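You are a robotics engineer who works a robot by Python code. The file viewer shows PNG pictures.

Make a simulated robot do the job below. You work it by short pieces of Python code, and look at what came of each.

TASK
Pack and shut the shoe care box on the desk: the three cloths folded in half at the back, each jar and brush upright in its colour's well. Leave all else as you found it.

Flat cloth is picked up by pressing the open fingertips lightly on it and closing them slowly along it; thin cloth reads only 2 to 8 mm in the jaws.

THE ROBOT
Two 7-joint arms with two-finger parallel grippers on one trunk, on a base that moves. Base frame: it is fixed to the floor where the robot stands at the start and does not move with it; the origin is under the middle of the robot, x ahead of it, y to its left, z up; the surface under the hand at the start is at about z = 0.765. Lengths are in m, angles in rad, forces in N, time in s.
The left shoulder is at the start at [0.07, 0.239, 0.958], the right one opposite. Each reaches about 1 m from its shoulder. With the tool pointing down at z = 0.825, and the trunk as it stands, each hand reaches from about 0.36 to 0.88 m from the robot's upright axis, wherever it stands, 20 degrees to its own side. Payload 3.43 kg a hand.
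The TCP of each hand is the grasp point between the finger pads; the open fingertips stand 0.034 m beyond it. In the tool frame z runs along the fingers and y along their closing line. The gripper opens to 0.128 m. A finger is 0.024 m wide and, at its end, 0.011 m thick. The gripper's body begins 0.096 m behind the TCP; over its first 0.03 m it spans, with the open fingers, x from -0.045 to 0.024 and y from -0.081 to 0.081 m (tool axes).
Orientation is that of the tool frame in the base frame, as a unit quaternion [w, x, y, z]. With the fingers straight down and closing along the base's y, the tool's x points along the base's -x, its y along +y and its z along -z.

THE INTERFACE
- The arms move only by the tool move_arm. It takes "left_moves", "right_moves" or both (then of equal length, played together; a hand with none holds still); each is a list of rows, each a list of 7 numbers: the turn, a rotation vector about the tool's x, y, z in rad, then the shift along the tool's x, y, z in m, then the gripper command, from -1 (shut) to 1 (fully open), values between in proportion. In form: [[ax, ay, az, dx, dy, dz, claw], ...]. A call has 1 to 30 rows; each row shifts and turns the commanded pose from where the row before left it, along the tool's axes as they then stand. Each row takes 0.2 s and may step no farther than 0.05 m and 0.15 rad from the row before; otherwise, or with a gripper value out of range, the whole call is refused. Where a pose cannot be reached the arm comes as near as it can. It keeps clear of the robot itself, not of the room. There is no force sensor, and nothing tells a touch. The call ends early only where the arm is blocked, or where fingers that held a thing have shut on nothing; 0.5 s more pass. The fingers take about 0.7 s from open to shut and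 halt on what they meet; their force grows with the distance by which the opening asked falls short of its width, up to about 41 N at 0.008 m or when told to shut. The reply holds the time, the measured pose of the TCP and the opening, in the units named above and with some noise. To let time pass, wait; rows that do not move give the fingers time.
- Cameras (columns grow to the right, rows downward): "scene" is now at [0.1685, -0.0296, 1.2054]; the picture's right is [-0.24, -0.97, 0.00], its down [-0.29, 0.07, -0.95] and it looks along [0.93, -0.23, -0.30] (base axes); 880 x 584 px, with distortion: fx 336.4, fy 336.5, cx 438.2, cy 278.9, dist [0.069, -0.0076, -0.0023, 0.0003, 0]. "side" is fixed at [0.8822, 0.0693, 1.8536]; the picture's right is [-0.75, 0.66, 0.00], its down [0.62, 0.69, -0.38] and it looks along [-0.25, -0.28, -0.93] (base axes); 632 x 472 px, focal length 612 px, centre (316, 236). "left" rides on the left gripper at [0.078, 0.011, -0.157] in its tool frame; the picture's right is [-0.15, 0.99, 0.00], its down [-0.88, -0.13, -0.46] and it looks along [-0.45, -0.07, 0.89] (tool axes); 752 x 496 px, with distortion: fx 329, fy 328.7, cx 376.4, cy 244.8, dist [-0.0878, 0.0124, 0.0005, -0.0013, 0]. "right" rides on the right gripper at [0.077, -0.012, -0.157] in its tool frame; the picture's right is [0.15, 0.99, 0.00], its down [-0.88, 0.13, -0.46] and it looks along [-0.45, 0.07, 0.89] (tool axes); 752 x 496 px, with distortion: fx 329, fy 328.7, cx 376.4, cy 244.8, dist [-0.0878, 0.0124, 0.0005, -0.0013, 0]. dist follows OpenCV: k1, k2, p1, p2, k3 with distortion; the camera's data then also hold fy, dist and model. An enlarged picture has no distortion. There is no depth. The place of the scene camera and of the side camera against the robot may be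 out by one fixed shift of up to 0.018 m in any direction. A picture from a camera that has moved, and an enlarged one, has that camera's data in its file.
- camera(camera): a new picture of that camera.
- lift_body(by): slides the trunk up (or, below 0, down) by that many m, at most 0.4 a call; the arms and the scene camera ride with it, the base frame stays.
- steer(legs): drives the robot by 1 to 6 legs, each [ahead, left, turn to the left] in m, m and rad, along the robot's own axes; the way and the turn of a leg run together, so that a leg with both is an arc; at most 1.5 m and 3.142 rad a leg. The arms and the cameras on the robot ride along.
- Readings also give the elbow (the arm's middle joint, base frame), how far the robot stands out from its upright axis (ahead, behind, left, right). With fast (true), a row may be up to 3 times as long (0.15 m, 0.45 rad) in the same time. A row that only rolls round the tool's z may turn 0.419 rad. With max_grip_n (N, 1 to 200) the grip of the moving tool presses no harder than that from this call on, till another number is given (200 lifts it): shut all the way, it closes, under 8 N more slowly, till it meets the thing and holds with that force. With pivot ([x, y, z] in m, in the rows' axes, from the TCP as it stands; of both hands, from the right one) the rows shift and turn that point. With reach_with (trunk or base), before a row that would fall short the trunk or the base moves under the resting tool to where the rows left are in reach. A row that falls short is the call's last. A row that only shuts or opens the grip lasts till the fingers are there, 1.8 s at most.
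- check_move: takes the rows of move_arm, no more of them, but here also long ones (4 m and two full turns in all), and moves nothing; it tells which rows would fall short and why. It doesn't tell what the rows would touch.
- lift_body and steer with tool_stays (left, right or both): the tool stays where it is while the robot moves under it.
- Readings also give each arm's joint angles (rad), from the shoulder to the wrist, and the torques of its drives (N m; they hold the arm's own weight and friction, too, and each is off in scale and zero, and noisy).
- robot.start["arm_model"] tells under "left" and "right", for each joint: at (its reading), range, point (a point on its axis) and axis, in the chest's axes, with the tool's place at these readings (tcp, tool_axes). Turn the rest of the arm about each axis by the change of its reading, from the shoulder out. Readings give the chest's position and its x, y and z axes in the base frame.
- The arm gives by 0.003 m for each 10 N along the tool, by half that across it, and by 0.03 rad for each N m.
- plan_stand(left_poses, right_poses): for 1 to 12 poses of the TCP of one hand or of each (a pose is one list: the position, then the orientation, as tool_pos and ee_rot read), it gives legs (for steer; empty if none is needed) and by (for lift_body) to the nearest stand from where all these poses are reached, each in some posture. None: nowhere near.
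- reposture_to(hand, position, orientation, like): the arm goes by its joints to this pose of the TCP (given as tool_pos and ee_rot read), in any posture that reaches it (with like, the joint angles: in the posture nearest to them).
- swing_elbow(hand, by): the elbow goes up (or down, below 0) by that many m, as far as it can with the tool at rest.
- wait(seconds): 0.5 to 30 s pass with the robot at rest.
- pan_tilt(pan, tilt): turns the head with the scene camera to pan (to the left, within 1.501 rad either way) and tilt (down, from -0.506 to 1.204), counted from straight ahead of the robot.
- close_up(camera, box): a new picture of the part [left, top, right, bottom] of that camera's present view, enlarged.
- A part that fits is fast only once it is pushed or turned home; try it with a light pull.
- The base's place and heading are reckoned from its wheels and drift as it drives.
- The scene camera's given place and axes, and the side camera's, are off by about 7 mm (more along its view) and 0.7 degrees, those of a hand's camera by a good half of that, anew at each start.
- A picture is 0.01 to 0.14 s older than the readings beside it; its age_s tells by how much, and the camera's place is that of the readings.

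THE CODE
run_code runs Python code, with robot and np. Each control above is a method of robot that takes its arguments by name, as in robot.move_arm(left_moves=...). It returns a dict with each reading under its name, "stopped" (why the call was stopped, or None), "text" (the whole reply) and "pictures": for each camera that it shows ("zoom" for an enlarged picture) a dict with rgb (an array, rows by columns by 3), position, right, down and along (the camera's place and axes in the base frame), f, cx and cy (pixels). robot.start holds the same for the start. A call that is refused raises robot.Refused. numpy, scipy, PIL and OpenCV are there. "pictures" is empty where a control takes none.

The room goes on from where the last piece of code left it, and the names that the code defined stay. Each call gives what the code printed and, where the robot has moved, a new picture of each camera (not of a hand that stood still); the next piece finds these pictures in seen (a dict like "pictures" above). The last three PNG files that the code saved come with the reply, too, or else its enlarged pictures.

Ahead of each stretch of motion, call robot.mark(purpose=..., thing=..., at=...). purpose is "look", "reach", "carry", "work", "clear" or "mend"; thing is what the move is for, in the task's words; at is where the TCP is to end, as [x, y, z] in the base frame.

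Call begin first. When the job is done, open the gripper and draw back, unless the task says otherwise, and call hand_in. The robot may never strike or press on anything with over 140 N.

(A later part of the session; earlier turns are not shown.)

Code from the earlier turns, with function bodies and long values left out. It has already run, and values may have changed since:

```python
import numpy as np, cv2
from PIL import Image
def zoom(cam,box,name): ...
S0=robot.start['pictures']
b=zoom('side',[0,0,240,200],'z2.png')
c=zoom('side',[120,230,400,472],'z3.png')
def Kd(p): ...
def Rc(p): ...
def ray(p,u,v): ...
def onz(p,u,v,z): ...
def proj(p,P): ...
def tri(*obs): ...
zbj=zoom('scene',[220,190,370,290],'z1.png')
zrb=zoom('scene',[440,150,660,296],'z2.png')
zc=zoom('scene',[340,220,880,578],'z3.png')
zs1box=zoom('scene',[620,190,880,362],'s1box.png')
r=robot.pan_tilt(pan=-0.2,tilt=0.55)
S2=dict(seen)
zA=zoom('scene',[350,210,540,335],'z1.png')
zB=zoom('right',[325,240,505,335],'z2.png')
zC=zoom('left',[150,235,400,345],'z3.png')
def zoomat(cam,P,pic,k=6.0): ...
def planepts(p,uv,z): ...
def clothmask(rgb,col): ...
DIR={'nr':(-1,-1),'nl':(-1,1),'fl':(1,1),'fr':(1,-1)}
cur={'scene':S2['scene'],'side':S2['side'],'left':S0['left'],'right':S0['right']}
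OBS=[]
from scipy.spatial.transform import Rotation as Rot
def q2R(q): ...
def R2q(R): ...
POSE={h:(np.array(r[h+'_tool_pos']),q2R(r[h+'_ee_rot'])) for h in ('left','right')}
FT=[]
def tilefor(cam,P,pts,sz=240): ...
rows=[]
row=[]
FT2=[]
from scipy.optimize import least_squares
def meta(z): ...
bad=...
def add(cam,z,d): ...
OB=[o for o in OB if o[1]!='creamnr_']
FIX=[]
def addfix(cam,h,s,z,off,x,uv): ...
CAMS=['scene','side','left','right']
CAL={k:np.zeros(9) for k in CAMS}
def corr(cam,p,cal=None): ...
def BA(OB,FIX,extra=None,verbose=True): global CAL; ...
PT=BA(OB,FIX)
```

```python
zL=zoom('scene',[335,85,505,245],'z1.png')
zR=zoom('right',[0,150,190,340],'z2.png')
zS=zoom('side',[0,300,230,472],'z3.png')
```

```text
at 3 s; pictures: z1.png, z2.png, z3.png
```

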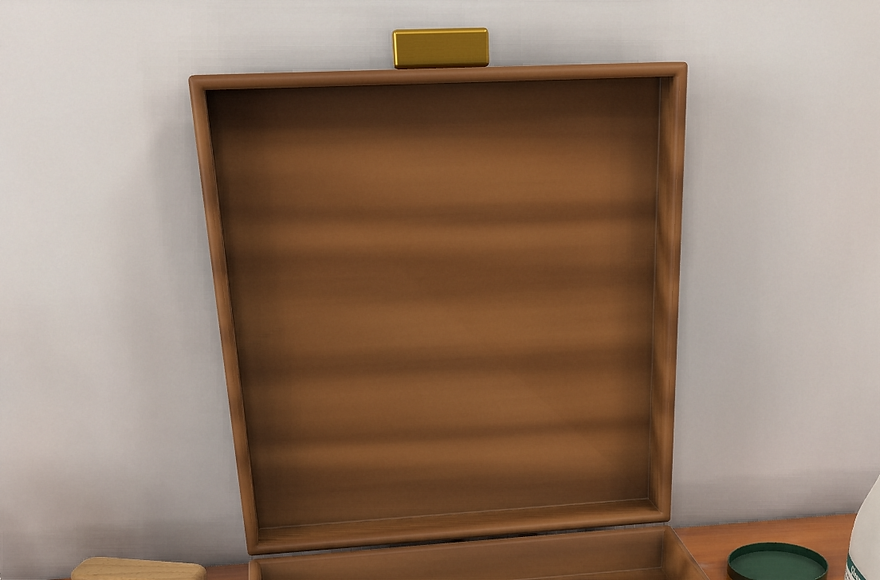

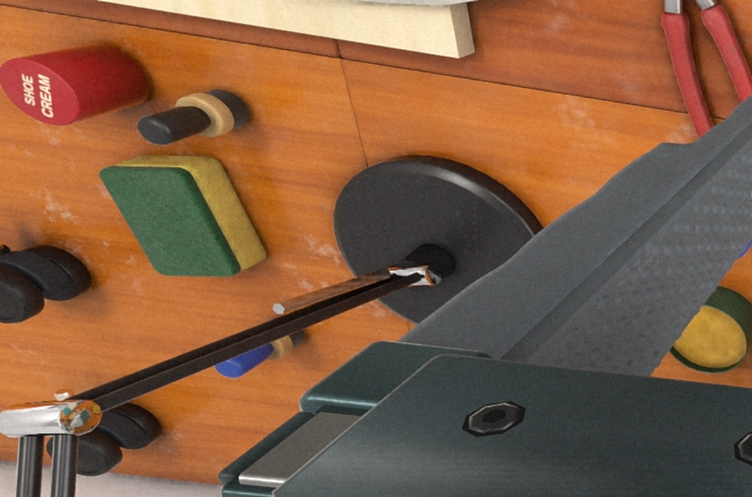

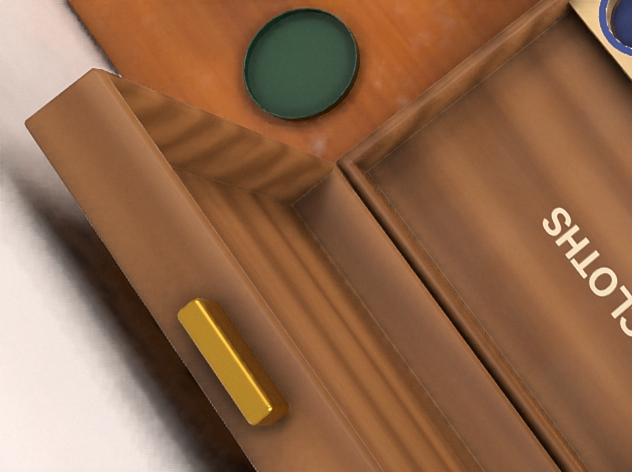

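```python
zD=zoom('scene',[690,190,880,315],'z1.png')
zE=zoom('scene',[600,20,820,310],'z2.png')
zF=zoom('scene',[160,220,370,325],'z3.png')
```

```text
at 3 s; pictures: z1.png, z2.png, z3.png
```

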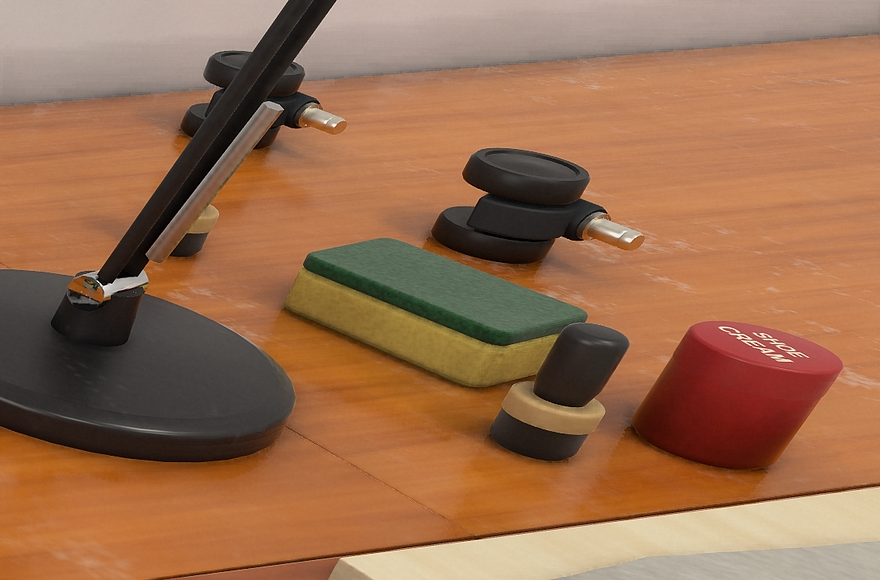

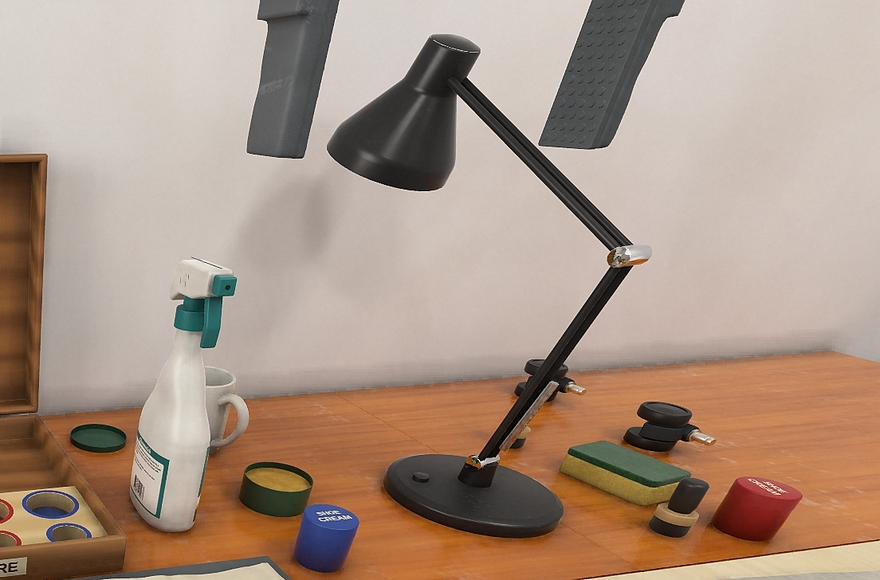

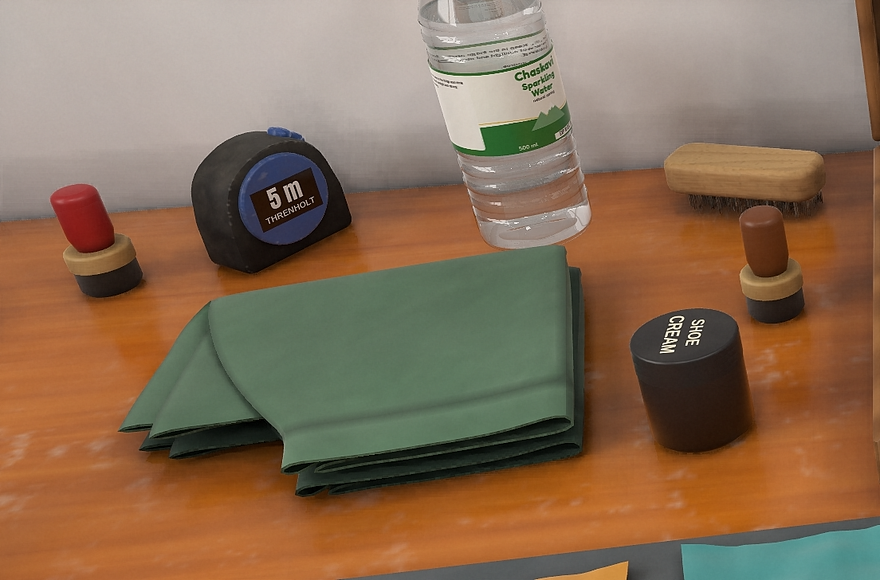

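```python
def T(*obs): return tri(*[(corr(cam,p),u,v) for cam,p,u,v in obs])
def Z(cam,p,u,v,z): return onz(corr(cam,p),u,v,z)
print('red jar top',T(('scene',zD,764,347),('right',zR,26,92),('side',b,204,39)))
print('black brush top',T(('scene',zD,596,335),('right',zR,152,129),('side',b,234,90)))
print('blue brush top',T(('right',zR,228,368),('side',b,19,211)))
print('blue jar top',T(('scene',zE,330,517),('side',b,481,404)))
print('lamp elbow',T(('scene',zE,628,256),('right',zR,50,418),('side',b,173,46)))
print('lamp pivot',T(('scene',zD,108,284),('right',zR,414,276),('side',b,233,268)))
print('lamp button',T(('scene',zE,421,475),('side',b,258,334)))
print('lid top right',T(('scene',zL,686,63),('side',zS,105,70)))
print('lid bot right',T(('scene',zL,670,520),('side',zS,333,163)))
print('tab',T(('scene',zL,487,29),('side',zS,203,300)),T(('scene',zL,393,31),('side',zS,272,410)))
print('lid top back right',Z('side',zS,25,122,1.10))
print('brown jar bottom', Z('scene',zbj,303,372,0.765),'top',Z('scene',zbj,263,263,0.813))
print('black jar top',Z('scene',zF,686,336,0.813))
print('brown brush bottom',Z('scene',zF,776,306,0.765),Z('scene',zrb,722,385,0.765),'top',Z('scene',zF,760,214,0.825),Z('scene',zrb,750,296,0.825))
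print('red brush bottom',Z('scene',zF,110,280,0.765),Z('scene',zrb,192,180,0.765),'top',Z('scene',zF,73,192,0.825),Z('scene',zrb,197,104,0.825))
print('spray nozzle',T(('scene',zE,228,286),('side',S2['side'],187,182)))
print('spray top back',T(('scene',zE,185,262),('side',S2['side'],141,214)))
print('spray base',Z('scene',zE,162,512,0.765))
print('wall', Z('scene',zF,400,190,0.765),Z('scene',zD,600,59,0.765))
print('box floor', Z('scene',zA,108,190,0.771),Z('scene',zA,601,147,0.771), 'back top', Z('scene',zA,101,141,0.8045), Z('scene',zA,604,99,0.8045))
print('side back', Z('side',zS,353,165,0.8045), Z('side',zS,340,160,0.8045))
print('cloths text',T(('scene',zA,466,215),('side',c,210,284)))
print('mat corner',T(('side',S2['side'],328,123),('right',S0['right'],279,80)),T(('side',S2['side'],222,197),('right',S0['right'],274,234)))
print('lamp shade', [Z('scene',zE,390,165,z) for z in (1.05,1.1,1.15)])
print('green tin',Z('scene',zE,275,475,0.79))
```

```text
red jar top (array([ 0.6148, -0.9704,  0.8155]), [0.0013, 0.0034, 0.0022])
black brush top (array([ 0.6298, -0.8935,  0.8216]), [0.0009, 0.0009, 0.0009])
blue brush top (array([ 0.8407, -0.9099,  0.8228]), [0.0003, 0.0003])
blue jar top (array([ 0.6604, -0.5004,  0.8148]), [0.0006, 0.0006])
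lamp elbow (array([ 0.6909, -0.7557,  1.0374]), [0.0007, 0.0004, 0.0007])
lamp pivot (array([ 0.7354, -0.7474,  0.8106]), [0.0005, 0.0008, 0.0004])
lamp button (array([ 0.7548, -0.695 ,  0.7888]), [0.0001, 0.0001])
lid top right (array([ 1.0086, -0.3101,  1.1063]), [0.0014, 0.0014])
lid bot right (array([ 0.9892, -0.3124,  0.8057]), [0.0004, 0.0004])
tab (array([ 1.0279, -0.1871,  1.127 ]), [0.0012, 0.0012]) (array([ 1.0313, -0.1301,  1.1273]), [0.0003, 0.0003])
lid top back right [ 1.0501 -0.3155  1.1   ]
brown jar bottom [0.4803 0.6898 0.765 ] top [0.4791 0.6877 0.813 ]
black jar top [0.7794 0.0855 0.813 ]
brown brush bottom [0.8818 0.0549 0.765 ] [0.8846 0.0535 0.765 ] top [0.8736 0.0538 0.825 ] [0.8722 0.0554 0.825 ]
red brush bottom [0.9923 0.4237 0.765 ] [0.9901 0.4219 0.765 ] top [0.9809 0.4163 0.825 ] [0.9792 0.4178 0.825 ]
spray nozzle (array([ 0.7334, -0.3904,  1.022 ]), [0.0007, 0.0007])
spray top back (array([ 0.8174, -0.3927,  1.025 ]), [0.001, 0.001])
spray base [ 0.7783 -0.3924  0.765 ]
wall [1.0778 0.29   0.765 ] [ 1.0309 -1.474   0.765 ]
box floor [ 0.99   -0.0128  0.771 ] [ 0.9829 -0.3057  0.771 ] back top [ 0.9843 -0.0124  0.8045] [ 0.9777 -0.304   0.8045]
side back [ 0.9808 -0.303   0.8045] [ 0.985  -0.311   0.8045]
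cloths text (array([ 0.8994, -0.2012,  0.7792]), [0.0014, 0.0014])
mat corner (array([ 0.3887, -0.4438,  0.7646]), [0.0015, 0.0015]) (array([ 0.6618, -0.4479,  0.7788]), [0.0022, 0.0022])
lamp shade [array([ 1.3141, -1.022 ,  1.05  ]), array([ 0.858 , -0.6271,  1.1   ]), array([ 0.4019, -0.2322,  1.15  ])]
green tin [ 0.7887 -0.5324  0.79  ]
at 3 s; pictures: none, as the robot has not moved
```

```python
sd=S2['side']
for uv in [(388,68),(415,102),(479,42),(465,22),(440,25),(455,72)]: print('paper',uv,Z('side',sd,*uv,0.0),Z('side',sd,*uv,0.05))
print('base corners',T(('side',sd,437,204),('right',S0['right'],437,57)),T(('side',sd,441,228),('right',S0['right'],507,68)))
print('base', T(('left',S0['left'],284,37),('right',S0['right'],507,68)),T(('left',S0['left'],367,22),('right',S0['right'],572,25)))
print('desk edge',Z('side',sd,300,90,0.765),Z('side',sd,632,440,0.765))
z1=zoom('side',[340,0,560,165],'z1.png')
z2=zoom('right',[220,0,600,140],'z2.png')
z3=zoom('scene',[500,380,880,584],'z3.png')
```

```text
paper (388, 68) [-0.2759 -0.8244  0.    ] [-0.2449 -0.8004  0.05  ]
paper (415, 102) [-0.243  -0.6531  0.    ] [-0.2129 -0.6337  0.05  ]
paper (479, 42) [-0.6126 -0.6792  0.    ] [-0.5725 -0.6591  0.05  ]
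paper (465, 22) [-0.6438 -0.7791  0.    ] [-0.6029 -0.7563  0.05  ]
paper (440, 25) [-0.5628 -0.8333  0.    ] [-0.5241 -0.8091  0.05  ]
paper (455, 72) [-0.4454 -0.6461  0.    ] [-0.4099 -0.6269  0.05  ]
base corners (array([ 0.3111, -0.1832,  0.6665]), [0.0028, 0.0028]) (array([ 0.3459, -0.1041,  0.7487]), [0.0374, 0.0374])
base (array([ 0.3159, -0.0231,  0.583 ]), [0.0143, 0.0143]) (array([0.2554, 0.1202, 0.5344]), [0.0685, 0.0685])
desk edge [ 0.3771 -0.5431  0.765 ] [0.4316 0.3652 0.765 ]
at 3 s; pictures: z1.png, z2.png, z3.png
```

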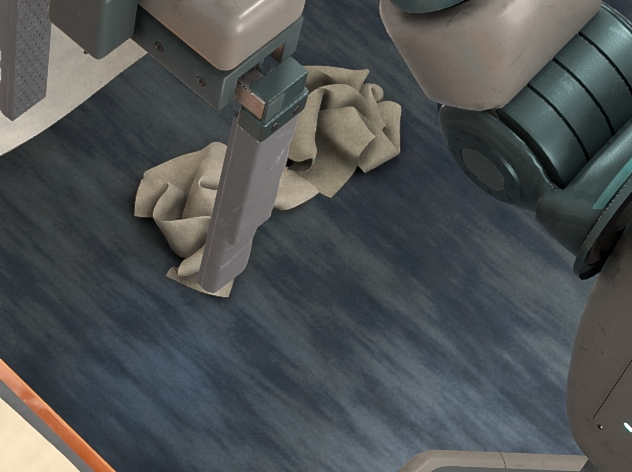

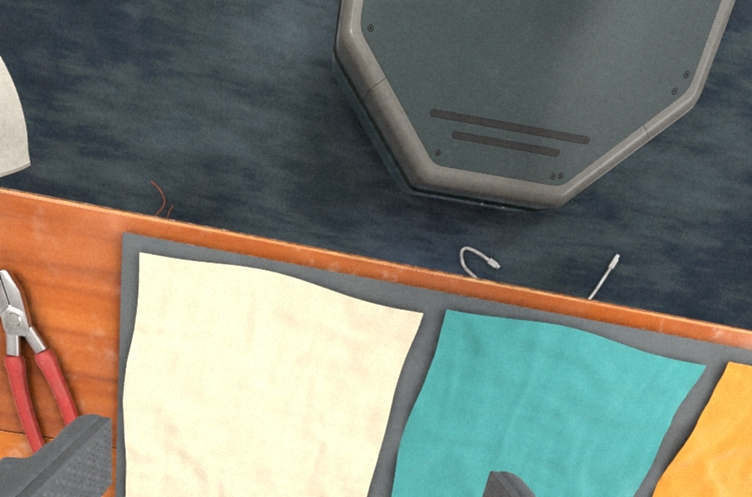

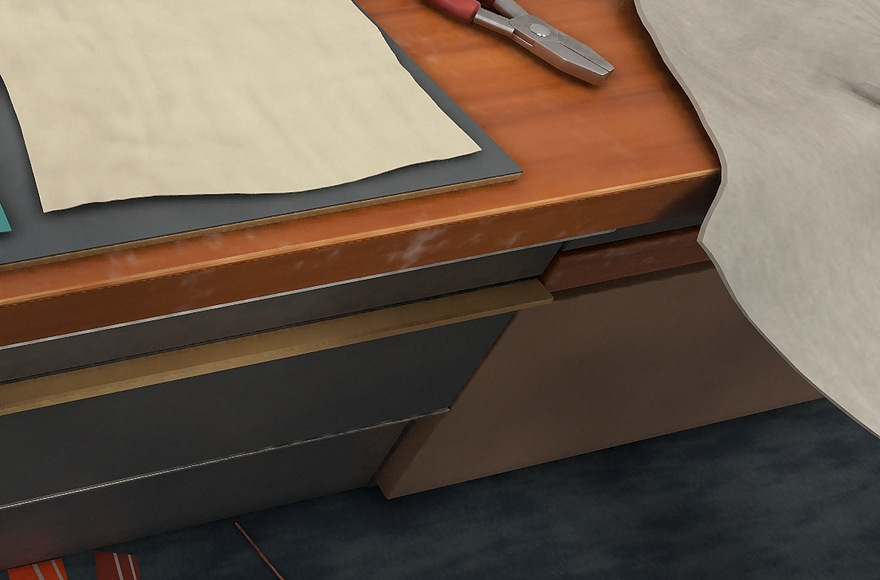

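```python
for z in (0.15,0.2,0.25):
    print(z,'base',[Z('right',z2,u,v,z)[:2] for u,v in [(410,188),(560,200),(700,100),(336,40)]],[Z('side',sd,u,v,z)[:2] for u,v in [(437,204),(483,157),(441,230)]])
print('cab floor',Z('scene',z3,388,498,0),Z('scene',z3,820,400,0),Z('scene',z3,370,487,0))
print('desk edge',[Z('right',z2,u,v,0.765) for u,v in [(0,187),(752,330)]],'mat',T(('right',z2,122,234),('scene',z3,522,172)))
print('drop cloth',Z('right',S0['right'],232,47,0.72),Z('right',S0['right'],222,0,0.72))
AM=robot.start['arm_model']
def fk(h,q,chest=(np.array([0.003,-0.0005,0.9572]),np.eye(3))):
    m=AM[h]; R=np.eye(3); t=np.zeros(3); pts=[];ax=[]
    for i in range(7):
        p=R@np.array(m['point'][i])+t; a=R@np.array(m['axis'][i]); a/=np.linalg.norm(a)
        pts.append(p);ax.append(a)
        Ri=Rot.from_rotvec(a*(q[i]-m['at'][i])).as_matrix(); R=Ri@R; t=Ri@(t-p)+p
    c0,Rch=chest
    return c0+Rch@(R@np.array(m['tcp'])+t),Rch@R@np.array(m['tool_axes']).T,c0+np.array(pts)@Rch.T,np.array(ax)@Rch.T
def chest(r): return np.array(r['chest position']),np.array(r['chest axes']).T
for h in AM:
    p,R,pts,ax=fk(h,r[h+'_joint angles'],chest(r)); print(h,p,r[h+'_tool_pos']); print(pts)
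    rng=np.array(AM[h]['range']); q=np.array(r[h+'_joint angles'])
    for q4 in (0.035,0.2,0.4,0.6,0.8,1.0,1.54):
        q[3]=q4; _,_,pts,_=fk(h,q); print(q4,round(np.linalg.norm(pts[5]-pts[1]),3),end='; ')
    print()
print(robot.check_move(left_moves=[[0,0,-1.57,0,0,0,1],[0,0,0,0,0,0.2,1]]))
print(robot.plan_stand(right_poses=[[0.84,-0.91,0.83,0,0,1,0]]))
```

```text
0.15 base [array([ 0.2755, -0.1161]), array([0.2553, 0.1466]), array([0.0859, 0.3247]), array([ 0.0964, -0.2763])] [array([ 0.0637, -0.2885]), array([-0.164 , -0.3045]), array([ 0.1177, -0.2204])]
0.2 base [array([ 0.2792, -0.1235]), array([0.2599, 0.1281]), array([0.0976, 0.2988]), array([ 0.1076, -0.277 ])] [array([ 0.0875, -0.2781]), array([-0.1335, -0.2937]), array([ 0.1399, -0.212 ])]
0.25 base [array([ 0.283 , -0.1309]), array([0.2645, 0.1097]), array([0.1093, 0.2729]), array([ 0.1189, -0.2777])] [array([ 0.1112, -0.2677]), array([-0.1031, -0.2828]), array([ 0.1621, -0.2036])]
cab floor [ 0.4764 -0.7121  0.    ] [ 0.458  -1.3153  0.    ] [ 0.4901 -0.6995  0.    ]
desk edge [array([ 0.3703, -0.546 ,  0.765 ]), array([0.3867, 0.1318, 0.765 ])] mat (array([ 0.3902, -0.4445,  0.7693]), [0.0006, 0.0006])
drop cloth [ 0.3482 -0.5385  0.72  ] [ 0.2797 -0.5543  0.72  ]
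left [0.5035 0.1291 1.1192] [0.5068, 0.1282, 1.1178]
[[0.07   0.1633 0.9576]
 [0.07   0.2395 0.9575]
 [0.1357 0.294  1.0537]
 [0.3057 0.3936 1.282 ]
 [0.38   0.319  1.3219]
 [0.5037 0.1293 1.3552]
 [0.5037 0.1293 1.3002]]
0.035 0.766; 0.2 0.768; 0.4 0.763; 0.6 0.751; 0.8 0.731; 1.0 0.704; 1.54 0.598; 
right [ 0.4369 -0.2818  1.1859] [0.4402, -0.2827, 1.1846]
[[ 0.07   -0.1633  0.9576]
 [ 0.07   -0.2394  0.9576]
 [ 0.1025 -0.3187  1.0533]
 [ 0.2003 -0.4822  1.2873]
 [ 0.2816 -0.432   1.3468]
 [ 0.4372 -0.2819  1.4219]
 [ 0.4371 -0.2819  1.3669]]
0.035 0.766; 0.2 0.768; 0.4 0.763; 0.6 0.751; 0.8 0.731; 1.0 0.704; 1.54 0.598; 
{'stopped': None, 'text': 'every row is in reach', 'every row is in reach': '', 'pictures': {}}
{'stopped': None, 'text': 'legs: [[0.15, -0.45, 0.0], [0.0, 0.0, 0.262]]\nby: 0.1', 'legs': [[0.15, -0.45, 0.0], [0.0, 0.0, 0.262]], 'by': 0.1, 'pictures': {}}
at 3 s; pictures: scene, side
```

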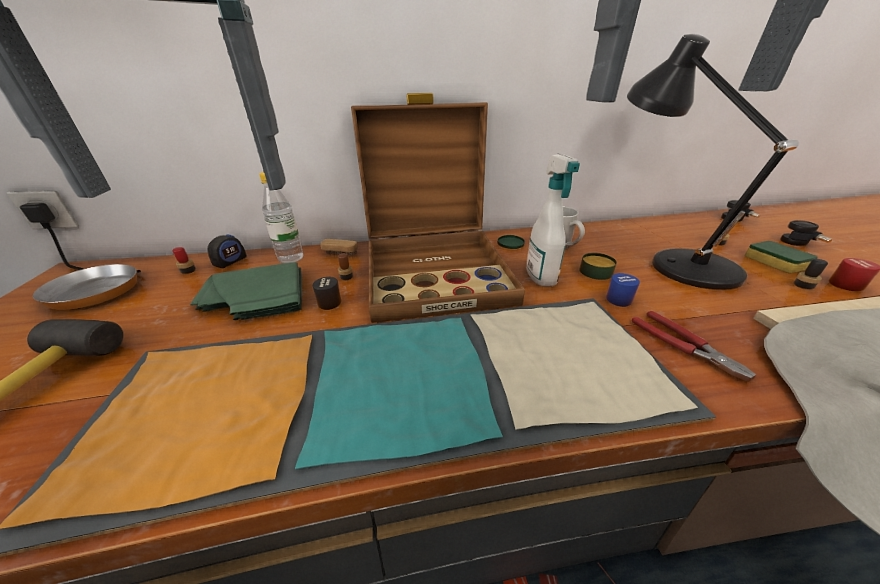

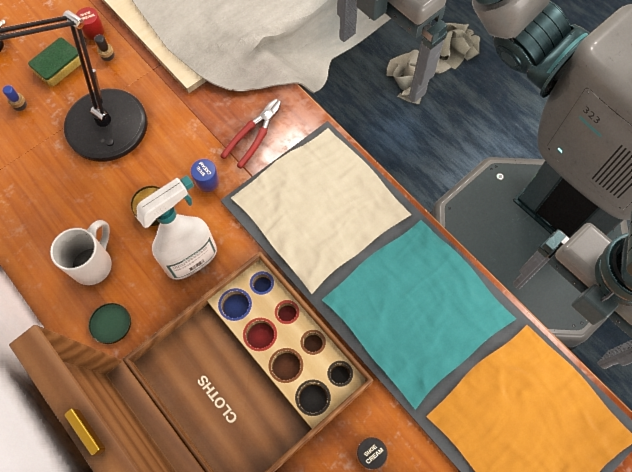

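```python
print('cable',Z('right',z2,499,268,0),Z('right',z2,468,247,0),Z('right',z2,617,254,0),'red',Z('right',z2,152,181,0))
from scipy.spatial.transform import Slerp
from scipy.interpolate import PchipInterpolator
deg=np.pi/180
def Rz(a): return Rot.from_rotvec([0,0,a]).as_matrix()
def Ry(a): return Rot.from_rotvec([0,a,0]).as_matrix()
def Rx(a): return Rot.from_rotvec([a,0,0]).as_matrix()
RDOWN=np.diag([1.,-1,-1])   # tool x (camera side) along +x
def ori(cam_yaw,tilt=0,heading=0):
    """camera side towards cam_yaw (deg) when upright; then fingers tilted by tilt towards heading"""
    return Rz(heading*deg)@Ry(-tilt*deg)@Rz((cam_yaw-heading)*deg)@RDOWN
def claw(w): return float(np.clip(w/0.064-1,-1,1))
LAST={'r':r}
CMD={h:[np.array(r[h+'_tool_pos']),q2R(r[h+'_ee_rot']),0.128] for h in ('left','right')}
def rows_from(start,poses):
    p,R=start[0],start[1]; out=[]
    for p2,R2,w in poses:
        out.append([*map(float,Rot.from_matrix(R.T@R2).as_rotvec()),*map(float,R.T@(p2-p)),claw(w)]); p,R=p2,R2
    return out
def curve(start,wps,n=400,blend=0.25):
    """dense smooth path through waypoints (p,R,w); corners are rounded"""
    W=[start]+list(wps)
    seg=[max(np.linalg.norm(b[0]-a[0])/0.05,Rot.from_matrix(a[1].T@b[1]).magnitude()/0.15,abs(b[2]-a[2])/0.04,1e-3) for a,b in zip(W,W[1:])]
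    t=np.r_[0,np.cumsum(seg)]; return W,t
def sample(W,t,s,rad):
    """position on polyline with parabolic blends of half-width rad (in t units)"""
    def lin(x):
        x=min(max(x,0),t[-1]); i=min(np.searchsorted(t,x,'right')-1,len(W)-2); a=(x-t[i])/(t[i+1]-t[i])
        R=W[i][1]@Rot.from_rotvec(a*Rot.from_matrix(W[i][1].T@W[i+1][1]).as_rotvec()).as_matrix()
        return W[i][0]+a*(W[i+1][0]-W[i][0]),R,W[i][2]+a*(W[i+1][2]-W[i][2])
    for i in range(1,len(W)-1):
        h=min(rad,(t[i]-t[i-1])/2,(t[i+1]-t[i])/2)
        if abs(s-t[i])<h:
            a=(s-t[i]+h)/(2*h); A=lin(t[i]-h+a*h); B=lin(t[i]+a*h)
            return A[0]+a*(B[0]-A[0]),A[1]@Rot.from_rotvec(a*Rot.from_matrix(A[1].T@B[1]).as_rotvec()).as_matrix(),A[2]+a*(B[2]-A[2])
    return lin(s)
def plan(paths,speed=0.9,rad=1.2,ease=(2,3),start=None):
    """paths: {hand:[(p,R,w),...]} -> {hand:[poses]} ; waypoints of both hands are reached together if equal in number"""
    start=start or CMD
    cv={h:curve(tuple(start[h]),[(np.array(p,float),R,w) for p,R,w in wp]) for h,wp in paths.items()}
    if len({len(c[1]) for c in cv.values()})==1:
        t=np.r_[0,np.cumsum(np.max([np.diff(c[1]) for c in cv.values()],0))]; cv={h:(c[0],t) for h,c in cv.items()}
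    L=max(c[1][-1] for c in cv.values())
    for n in range(1,200):
        v=np.minimum(1,np.minimum((np.arange(n)+1)/ease[0],(n-np.arange(n))/ease[1]))
        if v.sum()*speed>=L: break
    s=np.cumsum(v)/v.sum()
    return {h:[sample(W,t,x*t[-1],rad) for x in s] for h,(W,t) in cv.items()}
def check(P,start=None):
    start=start or CMD
    rows={h+'_moves':rows_from(start[h],ps) for h,ps in P.items()}
    return robot.check_move(**rows)['text']
def report(r):
    for h in ('left','right'):
        p=np.array(r[h+'_tool_pos']);R=q2R(r[h+'_ee_rot'])
        print(h,p,'err mm',np.round(1000*(p-CMD[h][0]),1),'rot',Rot.from_matrix(R@CMD[h][1].T).as_rotvec(),'w',r[h+'_width'],'elbow',r[h+'_elbow'],'\n   q',r[h+'_joint angles'],'tau',r[h+'_joint torques'])
    print('stopped',r['stopped'],'t',r['clock'],'chest',r['chest position'],'base',r['robot x, y, heading'])
def run(P,quiet=False,**kw):
    n=len(next(iter(P.values()))); k=int(np.ceil(n/30)); cuts=np.linspace(0,n,k+1).round().astype(int)
    for a_,b_ in zip(cuts,cuts[1:]):
        rows={h+'_moves':rows_from(CMD[h],ps[a_:b_]) for h,ps in P.items()}
        r=robot.move_arm(**rows,**kw); LAST['r']=r
        for h,ps in P.items(): CMD[h]=list(ps[b_-1])
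        if r['stopped']: print('STOPPED',r['text']); break
    if not quiet: report(r)
    return r
def go(paths,speed=0.9,rad=1.2,ease=(2,3),quiet=False,**kw): return run(plan(paths,speed,rad,ease),quiet,**kw)
def sync(r=None,hands=('left','right')):
    r=r or LAST['r']
    for h in hands: CMD[h][0]=np.array(r[h+'_tool_pos']); CMD[h][1]=q2R(r[h+'_ee_rot'])
CL={}
for col in ('teal','cream','orange'):
    P={k:PT.get(col+k) for k in DIR}
    if P['fl'] is None: P['fl']=P['nl']+P['fr']-P['nr']
    CL[col]=P; print(col,(P['nl']+P['fl'])/2,(P['nr']+P['fr'])/2)
for sp in (0.22,0.21,0.2,0.19,0.17):
    P={'left':[(np.array([0.54,-0.035+sp/2,0.86]),ori(-92),0.06)],'right':[(np.array([0.54,-0.035-sp/2,0.86]),ori(88),0.06)]}
    print(sp,check(P), '|', check(plan(P)))
```

```text
cable [0.3763 0.1191 0.    ] [0.3479 0.0456 0.    ] [0.3166 0.3494 0.    ] red [ 0.3248 -0.5896  0.    ]
teal [0.5463 0.0903 0.7772] [ 0.533  -0.1602  0.7769]
cream [ 0.5396 -0.1809  0.7765] [ 0.5262 -0.4319  0.7777]
orange [0.5535 0.3629 0.7773] [0.5402 0.1111 0.7772]
0.22 every row is in reach | every row is in reach
0.21 every row is in reach | every row is in reach
0.2 every row is in reach | every row is in reach
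0.19 every row is in reach | every row is in reach
0.17 every row is in reach | every row is in reach
at 3 s; pictures: scene, side
```

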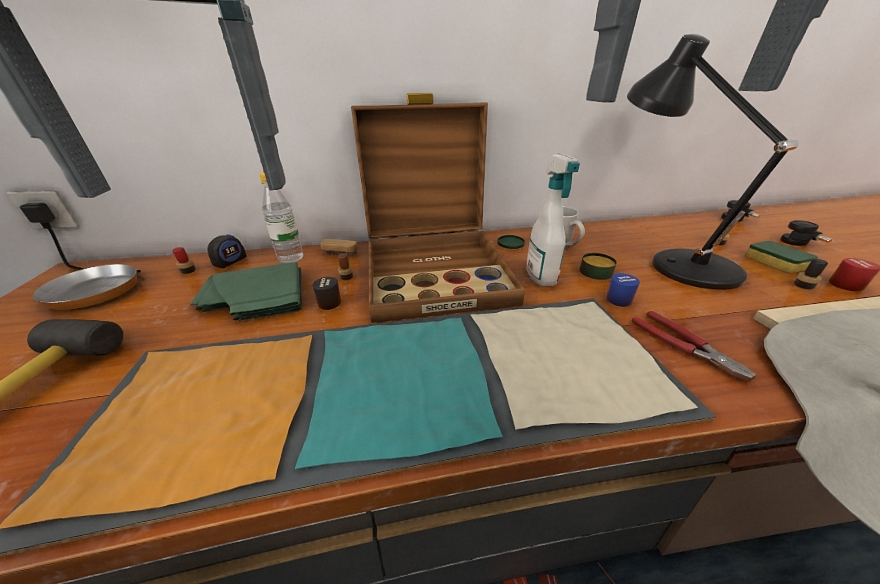

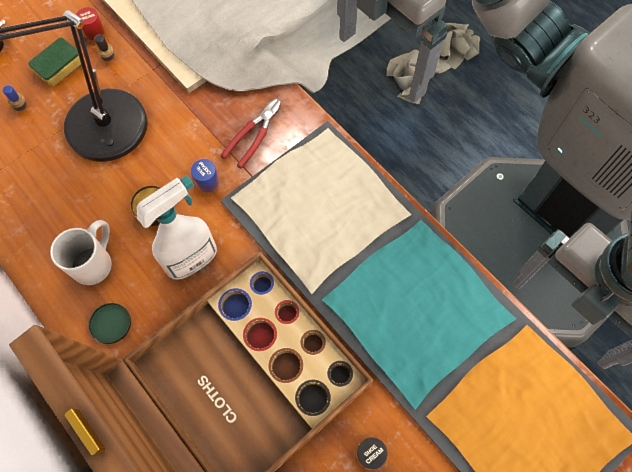

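```python
for sp in (0.16,0.15,0.14,0.12,0.10,0.06):
    P={'left':[(np.array([0.54,-0.035+sp/2,0.86]),ori(-92),0.06)],'right':[(np.array([0.54,-0.035-sp/2,0.86]),ori(88),0.06)]}
    print(sp,check(P))
z1=zoom('scene',[0,0,400,265],'z1.png')
```

```text
0.16 every row is in reach
0.15 every row is in reach
0.14 every row is in reach
0.12 left hand would fall short: row 1 (row 1: the arm would meet the other arm; short by 0.012 m and 0.07 rad; another posture of the arm reaches the last pose; with reach_with the robot looks for a place from which the rows are in reach)
right hand would fall short: row 1 (row 1: the arm would meet the other arm; short by 0.01 m and 0.035 rad; another posture of the arm reaches the last pose; with reach_with the robot looks for a place from which the rows are in reach)
0.1 left hand would fall short: row 1 (row 1: the arm would meet the other arm; short by 0.018 m and 0.105 rad; another posture of the arm reaches the last pose; with reach_with the robot looks for a place from which the rows are in reach)
right hand would fall short: row 1 (row 1: the arm would meet the other arm; short by 0.025 m and 0.105 rad; another posture of the arm reaches the last pose; with reach_with the robot looks for a place from which the rows are in reach)
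0.06 left hand would fall short: row 1 (row 1: the arm would meet the other arm; short by 0.046 m and 0.244 rad; another posture of the arm reaches the last pose; with reach_with the robot looks for a place from which the rows are in reach)
right hand would fall short: row 1 (row 1: the arm would meet the other arm; short by 0.061 m and 0.244 rad; another posture of the arm reaches the last pose; with reach_with the robot looks for a place from which the rows are in reach)
at 3 s; pictures: scene, side, z1.png
```

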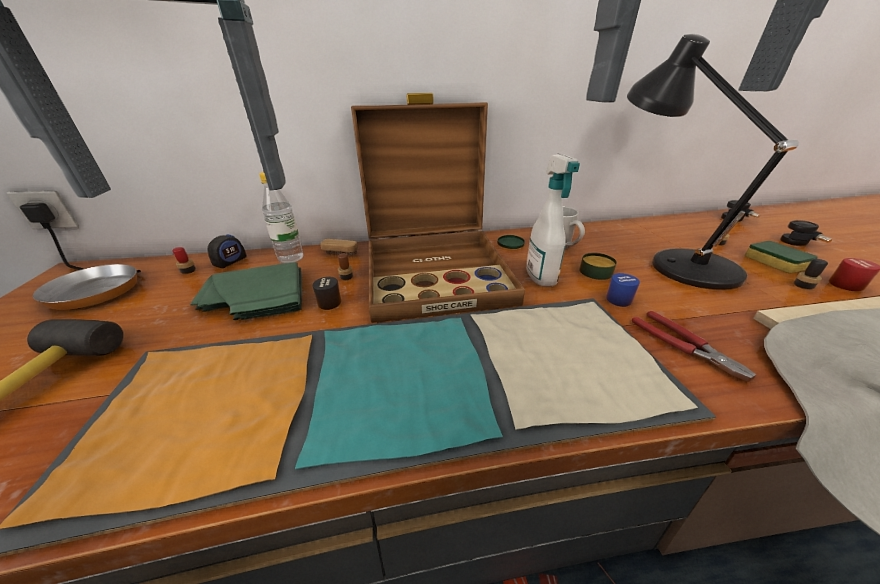

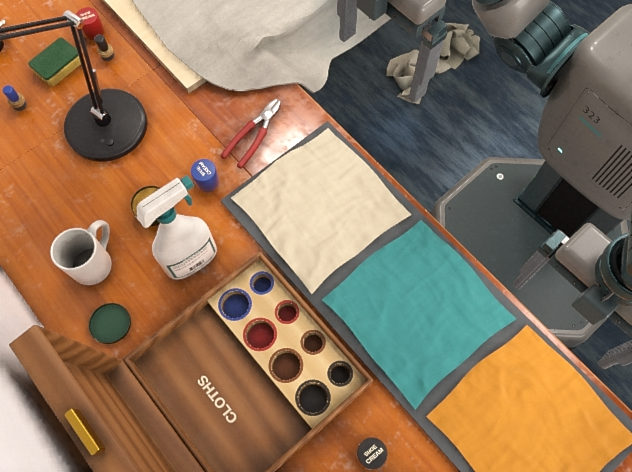

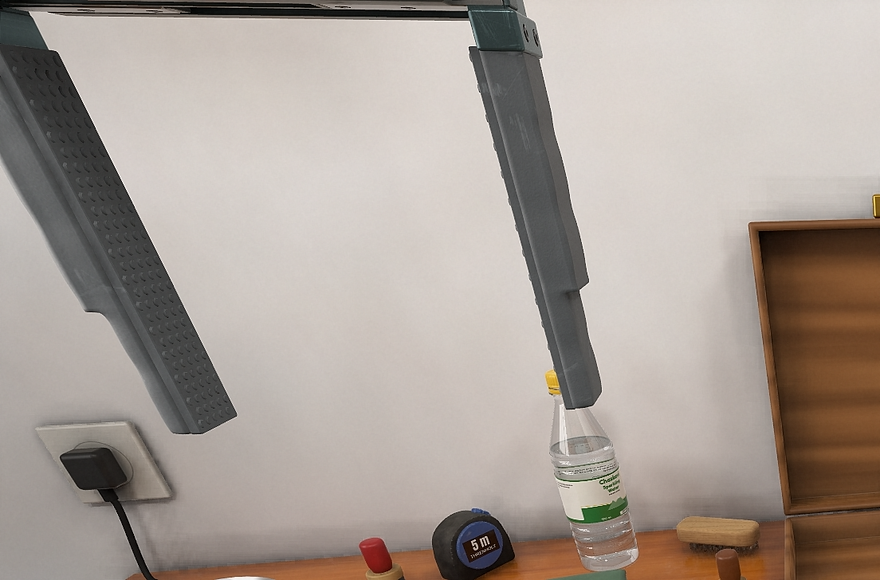

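```python
robot.mark(purpose='reach',thing='teal cloth',at=[0.545,0.07,0.81])
r=robot.steer(legs=[[0.06,-0.06,0.0]]); LAST['r']=r; sync(); report(r); print(r['pictures'].keys())
```

```text
left [0.5657 0.0685 1.1181] err mm [0. 0. 0.] rot [0. 0. 0.] w 0.128 elbow [0.365, 0.333, 1.282] 
   q [2.545, 0.438, -1.943, 1.538, -0.719, 1.716, -2.147] tau [21.76, -1.9, 4.9, -5.87, 0.01, 0.1, -0.04]
right [ 0.4988 -0.3418  1.1847] err mm [0. 0. 0.] rot [0. 0. 0.] w 0.128 elbow [0.259, -0.542, 1.287] 
   q [2.817, 0.667, -2.138, 1.562, -0.667, 1.906, -2.372] tau [13.61, -10.52, 5.93, -4.73, -0.11, -0.05, -0.05]
stopped None t 4.8 chest [0.0622, -0.0601, 0.9573] base [0.059, -0.0618, 0.004]
dict_keys([])
at 5 s; pictures: scene, right, left, side
```

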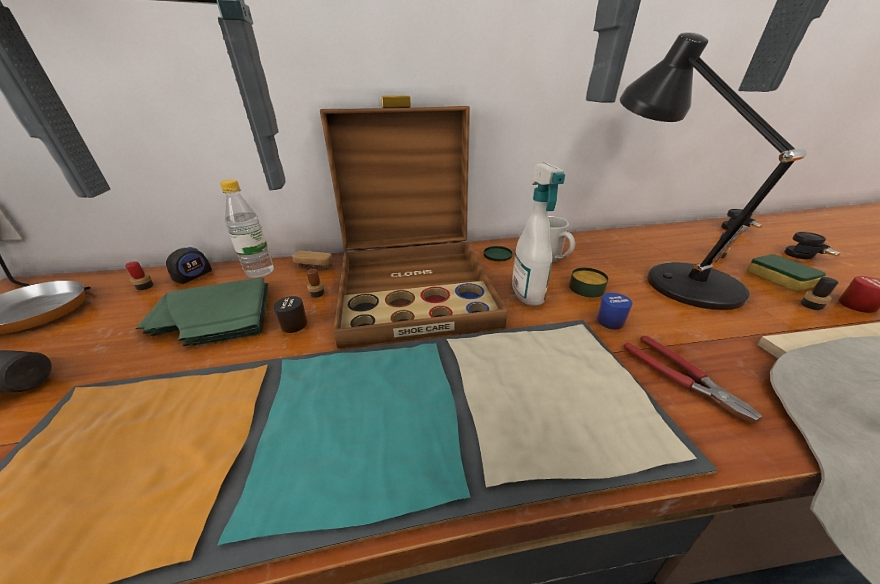

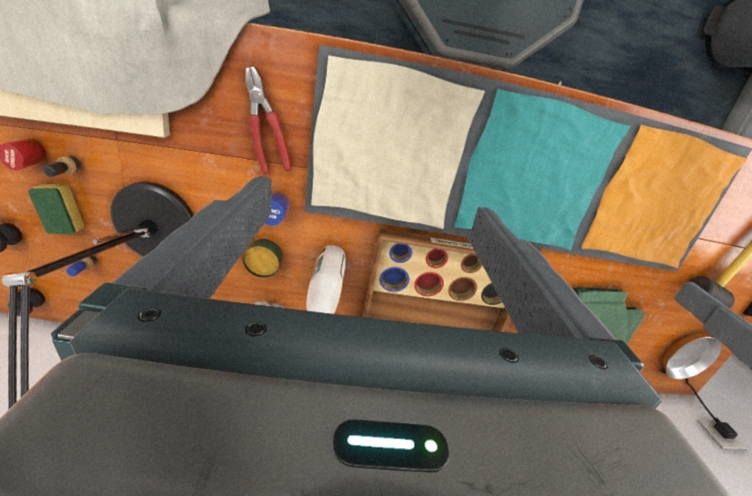

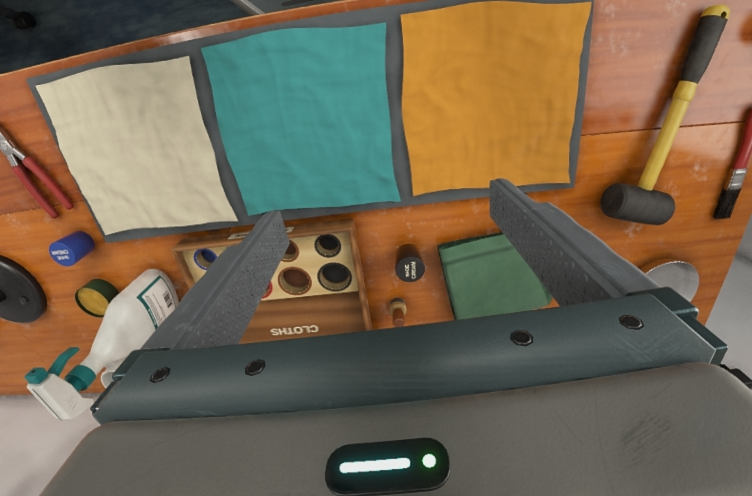

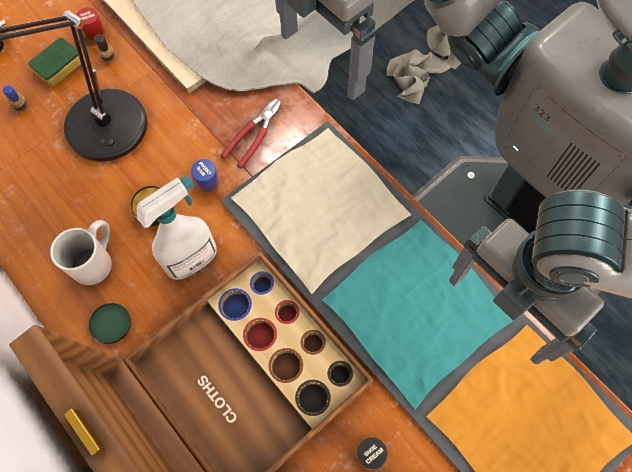

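```python
S3=dict(seen)
def corner_obs(cams,pics,CLs,zc=0.777,save='m.png'):
    out=[];tiles=[]
    for cam in cams:
        row=[]
        for col in CLs:
            for cn,P in CLs[col].items():
                z=zoomat(cam,P,corr(cam,pics[cam])); tile=np.zeros((100,100,3),np.uint8)
                if z is not None:
                    zz=corr(cam,z); m=clothmask(z['rgb'],col); n,lab,st,_=cv2.connectedComponentsWithStats(m)
                    if n>1:
                        iu,iv=proj(zz,P-np.array([*DIR[cn],0])*0.02)[0]
                        iu=int(np.clip(iu,0,m.shape[1]-1));iv=int(np.clip(iv,0,m.shape[0]-1))
                        li=lab[iv,iu] or 1+np.argmax(st[1:,4])
                        vs,us=np.nonzero(lab==li); Q=planepts(zz,np.c_[us,vs],zc)
                        sc=Q[:,:2]@np.array(DIR[cn]); sc[np.linalg.norm(Q-P,axis=1)>0.03]=-9
                        i=np.argmax(sc); u,v=us[i],vs[i]
                        out.append((cam,col+cn,meta(z),float(u),float(v))); print(cam,col,cn,np.round(1000*(Q[i]-P),1)[:2])
                        im=np.pad(z['rgb'],((50,50),(50,50),(0,0))); tile=im[v:v+100,u:u+100].copy(); cv2.circle(tile,(50,50),3,(255,0,0),1)
                row.append(tile)
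        tiles.append(np.hstack(row))
    Image.fromarray(np.vstack(tiles)).save(save); return out
OB3=corner_obs(['scene','left','right'],S3,CL)
print(S3['side']['position'],S0['side']['position'])
```

```text
scene teal nr [ 0.1 -0. ]
scene teal nl [0.2 0.7]
scene teal fl [0.9 0.3]
scene teal fr [-2.1  0.5]
scene cream nr [ 0.  -0.6]
scene cream nl [0.4 0.2]
scene cream fl [-1.2 -0.2]
scene cream fr [-0.1 -0.7]
scene orange nr [-0.2  0.5]
scene orange fl [2.2 1.2]
scene orange fr [0.6 0.1]
left teal nr [ 0.4 -0.3]
left teal nl [ 0.1 -0.1]
left teal fl [0.4 0.2]
left teal fr [0.2 0.7]
left cream nr [ 0.1 -0.7]
left cream nl [0.3 0.2]
left cream fl [-0.4  0.5]
left cream fr [ 0.4 -1. ]
left orange nr [ 0.4 -0.1]
left orange nl [ 0.3 -0.1]
left orange fl [ 0.4 -1.1]
left orange fr [0.6 0.2]
right teal nr [ 0.3 -0. ]
right teal nl [ 0.4 -0.6]
right teal fl [0.1 0.6]
right teal fr [ 0.  -0.7]
right cream nr [ 0.6 -0.2]
right cream nl [0.5 0.3]
right cream fl [-0.3 -0.5]
right cream fr [ 0.3 -0.6]
right orange nr [ 0.1 -0.6]
right orange nl [-0.2  0.4]
right orange fl [0.2 0.9]
right orange fr [0.4 0.2]
[0.8822 0.0693 1.8536] [0.8822 0.0693 1.8536]
at 5 s; pictures: m.png
```

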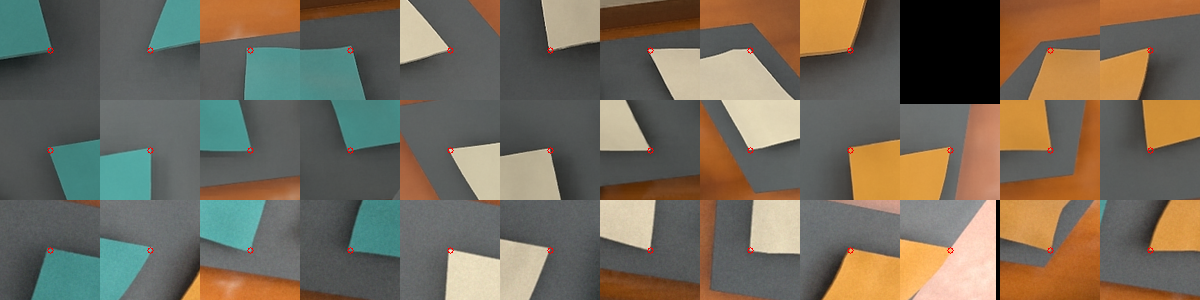

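```python
def ortho(cam,pic,xr,yr,z,res=0.001,grid=0.05):
    xs=np.arange(xr[1],xr[0],-res); ys=np.arange(yr[1],yr[0],-res)
    X,Y=np.meshgrid(xs,ys,indexing='ij'); p=corr(cam,pic)
    c=(np.c_[X.ravel(),Y.ravel(),np.full(X.size,z)]-p['position'])@Rc(p).T; K,d=Kd(p)
    x=c[:,0]/c[:,2];y=c[:,1]/c[:,2];r2=x*x+y*y;k=1+d[0]*r2+d[1]*r2*r2
    xd=x*k+2*d[2]*x*y+d[3]*(r2+2*x*x); yd=y*k+d[2]*(r2+2*y*y)+2*d[3]*x*y
    u=K[0,0]*xd+K[0,2];v=K[1,1]*yd+K[1,2]; u[c[:,2]<=0]=-10
    im=cv2.remap(pic['rgb'],u.reshape(X.shape).astype(np.float32),v.reshape(X.shape).astype(np.float32),cv2.INTER_CUBIC)
    topx=lambda P:(int(round((yr[1]-P[1])/res)),int(round((xr[1]-P[0])/res)))
    if grid:
        for gx in np.arange(np.ceil(xr[0]/grid)*grid,xr[1],grid):
            cv2.putText(im,'%.2f'%gx,(0,topx((gx,0))[1]),0,0.35,(255,255,0),1)
            for gy in np.arange(np.ceil(yr[0]/grid)*grid,yr[1],grid): cv2.drawMarker(im,topx((gx,gy)),(255,255,0),0,5,1)
        for gy in np.arange(np.ceil(yr[0]/grid)*grid,yr[1],grid): cv2.putText(im,'%.2f'%gy,(topx((0,gy))[0]-12,10),0,0.35,(255,255,0),1)
    return im,topx
OB+= [o for o in OB3 if not (o[0]=='scene' and o[1] in('tealfr','orangefl'))]
PT=BA(OB,FIX)
for col in CL:
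    for k in DIR: CL[col][k]=PT[col+k]
def pinch_pts(col,half=0.103):
    P=CL[col]; L=(P['nl']+P['fl'])/2; R_=(P['nr']+P['fr'])/2; c=(L+R_)/2; e=(L-R_); e[2]=0; e/=np.linalg.norm(e)
    return c,e,np.degrees(np.arctan2(-e[0],e[1]))
im,tp=ortho('left',S3['left'],(0.37,0.70),(-0.48,0.42),0.777,0.0008)
for col in CL:
    c_,e,yaw=pinch_pts(col); print(col,c_,yaw); f=np.array([e[1],-e[0],0])
    cv2.polylines(im,[np.array([tp(CL[col][k]) for k in ('nr','nl','fl','fr')])],True,(255,0,0),1)
    for s in(-1,1):
        for t in (-1,1):
            cv2.polylines(im,[np.array([tp(c_+e*(s*0.103+a)+f*t*(0.028+b_)) for a,b_ in((-.012,0),(.012,0),(.012,.011),(-.012,.011))])],True,(0,0,255),1)
Image.fromarray(im).save('m.png')
```

```text
scene [ 0.0026 -0.0065  0.0087 -0.0056 -0.0015  0.0078 -0.0075 -0.0079  0.0018]
side [ 0.0034 -0.0022  0.0089  0.001  -0.0023  0.     -0.0066 -0.0022  0.002 ]
left [-0.0018 -0.0068  0.0019 -0.0043  0.0011  0.0024  0.     -0.0001 -0.    ]
right [-0.0103 -0.0007  0.0036  0.0011  0.0021 -0.0012  0.      0.      0.    ]
rms mm 0.5583130672615861 [('side', 'trayR', np.float64(2.0)), ('side', 'trayL', np.float64(2.8)), ('scene', 'fix', np.float64(1.6)), ('side', 'fix', np.float64(2.4))]
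teal [ 0.5399 -0.035   0.7768] -2.9771752932681337
cream [ 0.5332 -0.3067  0.7769] -3.0129813983398837
orange [0.5467 0.2364 0.7777] -2.900893312543674
at 5 s; pictures: m.png
```

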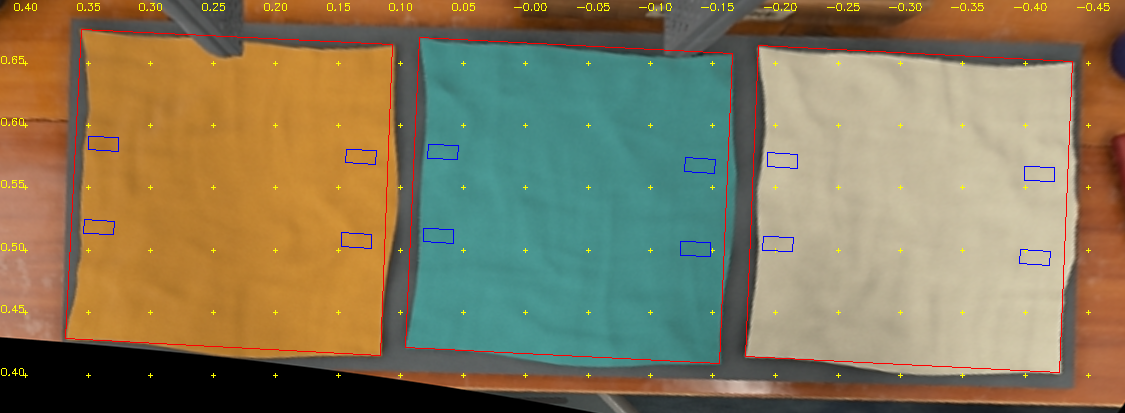

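```python
HALF=0.100; W0=0.056; TIP=0.034
def pair(c,yaw,tipz=None,tilt=0,w=0.0,half=HALF):
    """both hands with fingertip midpoint at c; returns {hand:(p,R,w)}"""
    c=np.array(c,float)
    if tipz is not None: c=np.r_[c[:2],tipz]
    e=Rz(yaw*deg)@np.array([0,1.,0]); out={}
    for h,s in (('left',1),('right',-1)):
        R=ori(yaw-90*s,tilt,yaw); out[h]=(c+s*half*e-TIP*R[:,2],R,w)
    return out
def both(*prs): return {h:[p[h] for p in prs] for h in ('left','right')}
PC={}
for col in CL:
    c_,e,yaw=pinch_pts(col); PC[col]=(c_+np.array([-0.001,-0.004,0]),yaw)
c_,yaw=PC['teal']
robot.mark(purpose='reach',thing='teal cloth',at=list(pair(c_,yaw,0.773)['left'][0]))
P=plan(both(pair(c_,yaw,0.84,w=W0),pair(c_,yaw,0.785,w=W0)))
print(len(P['left']),check(P))
r=run(P)
```

```text
15 every row is in reach
left [0.544  0.0614 0.8195] err mm [-0.1  0.5  0.5] rot [-0.0001 -0.0028 -0.0004] w 0.056 elbow [0.438, 0.349, 1.204] 
   q [2.292, 0.468, -2.19, 2.121, -1.105, 1.077, -0.291] tau [25.38, -1.99, 5.88, -4.13, 0.07, 0.12, 0.09]
right [ 0.533  -0.139   0.8192] err mm [-0.8 -0.2  0.2] rot [ 0.0028 -0.0001  0.0011] w 0.056 elbow [0.435, -0.409, 1.239] 
   q [2.365, 0.318, -2.26, 2.11, -1.0, 0.944, -0.188] tau [21.93, -0.54, 6.64, -4.05, 0.05, 0.13, -0.11]
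stopped None t 9.2 chest [0.0632, -0.0597, 0.9574] base [0.059, -0.0618, 0.004]
at 9 s; pictures: scene, right, left, side
```

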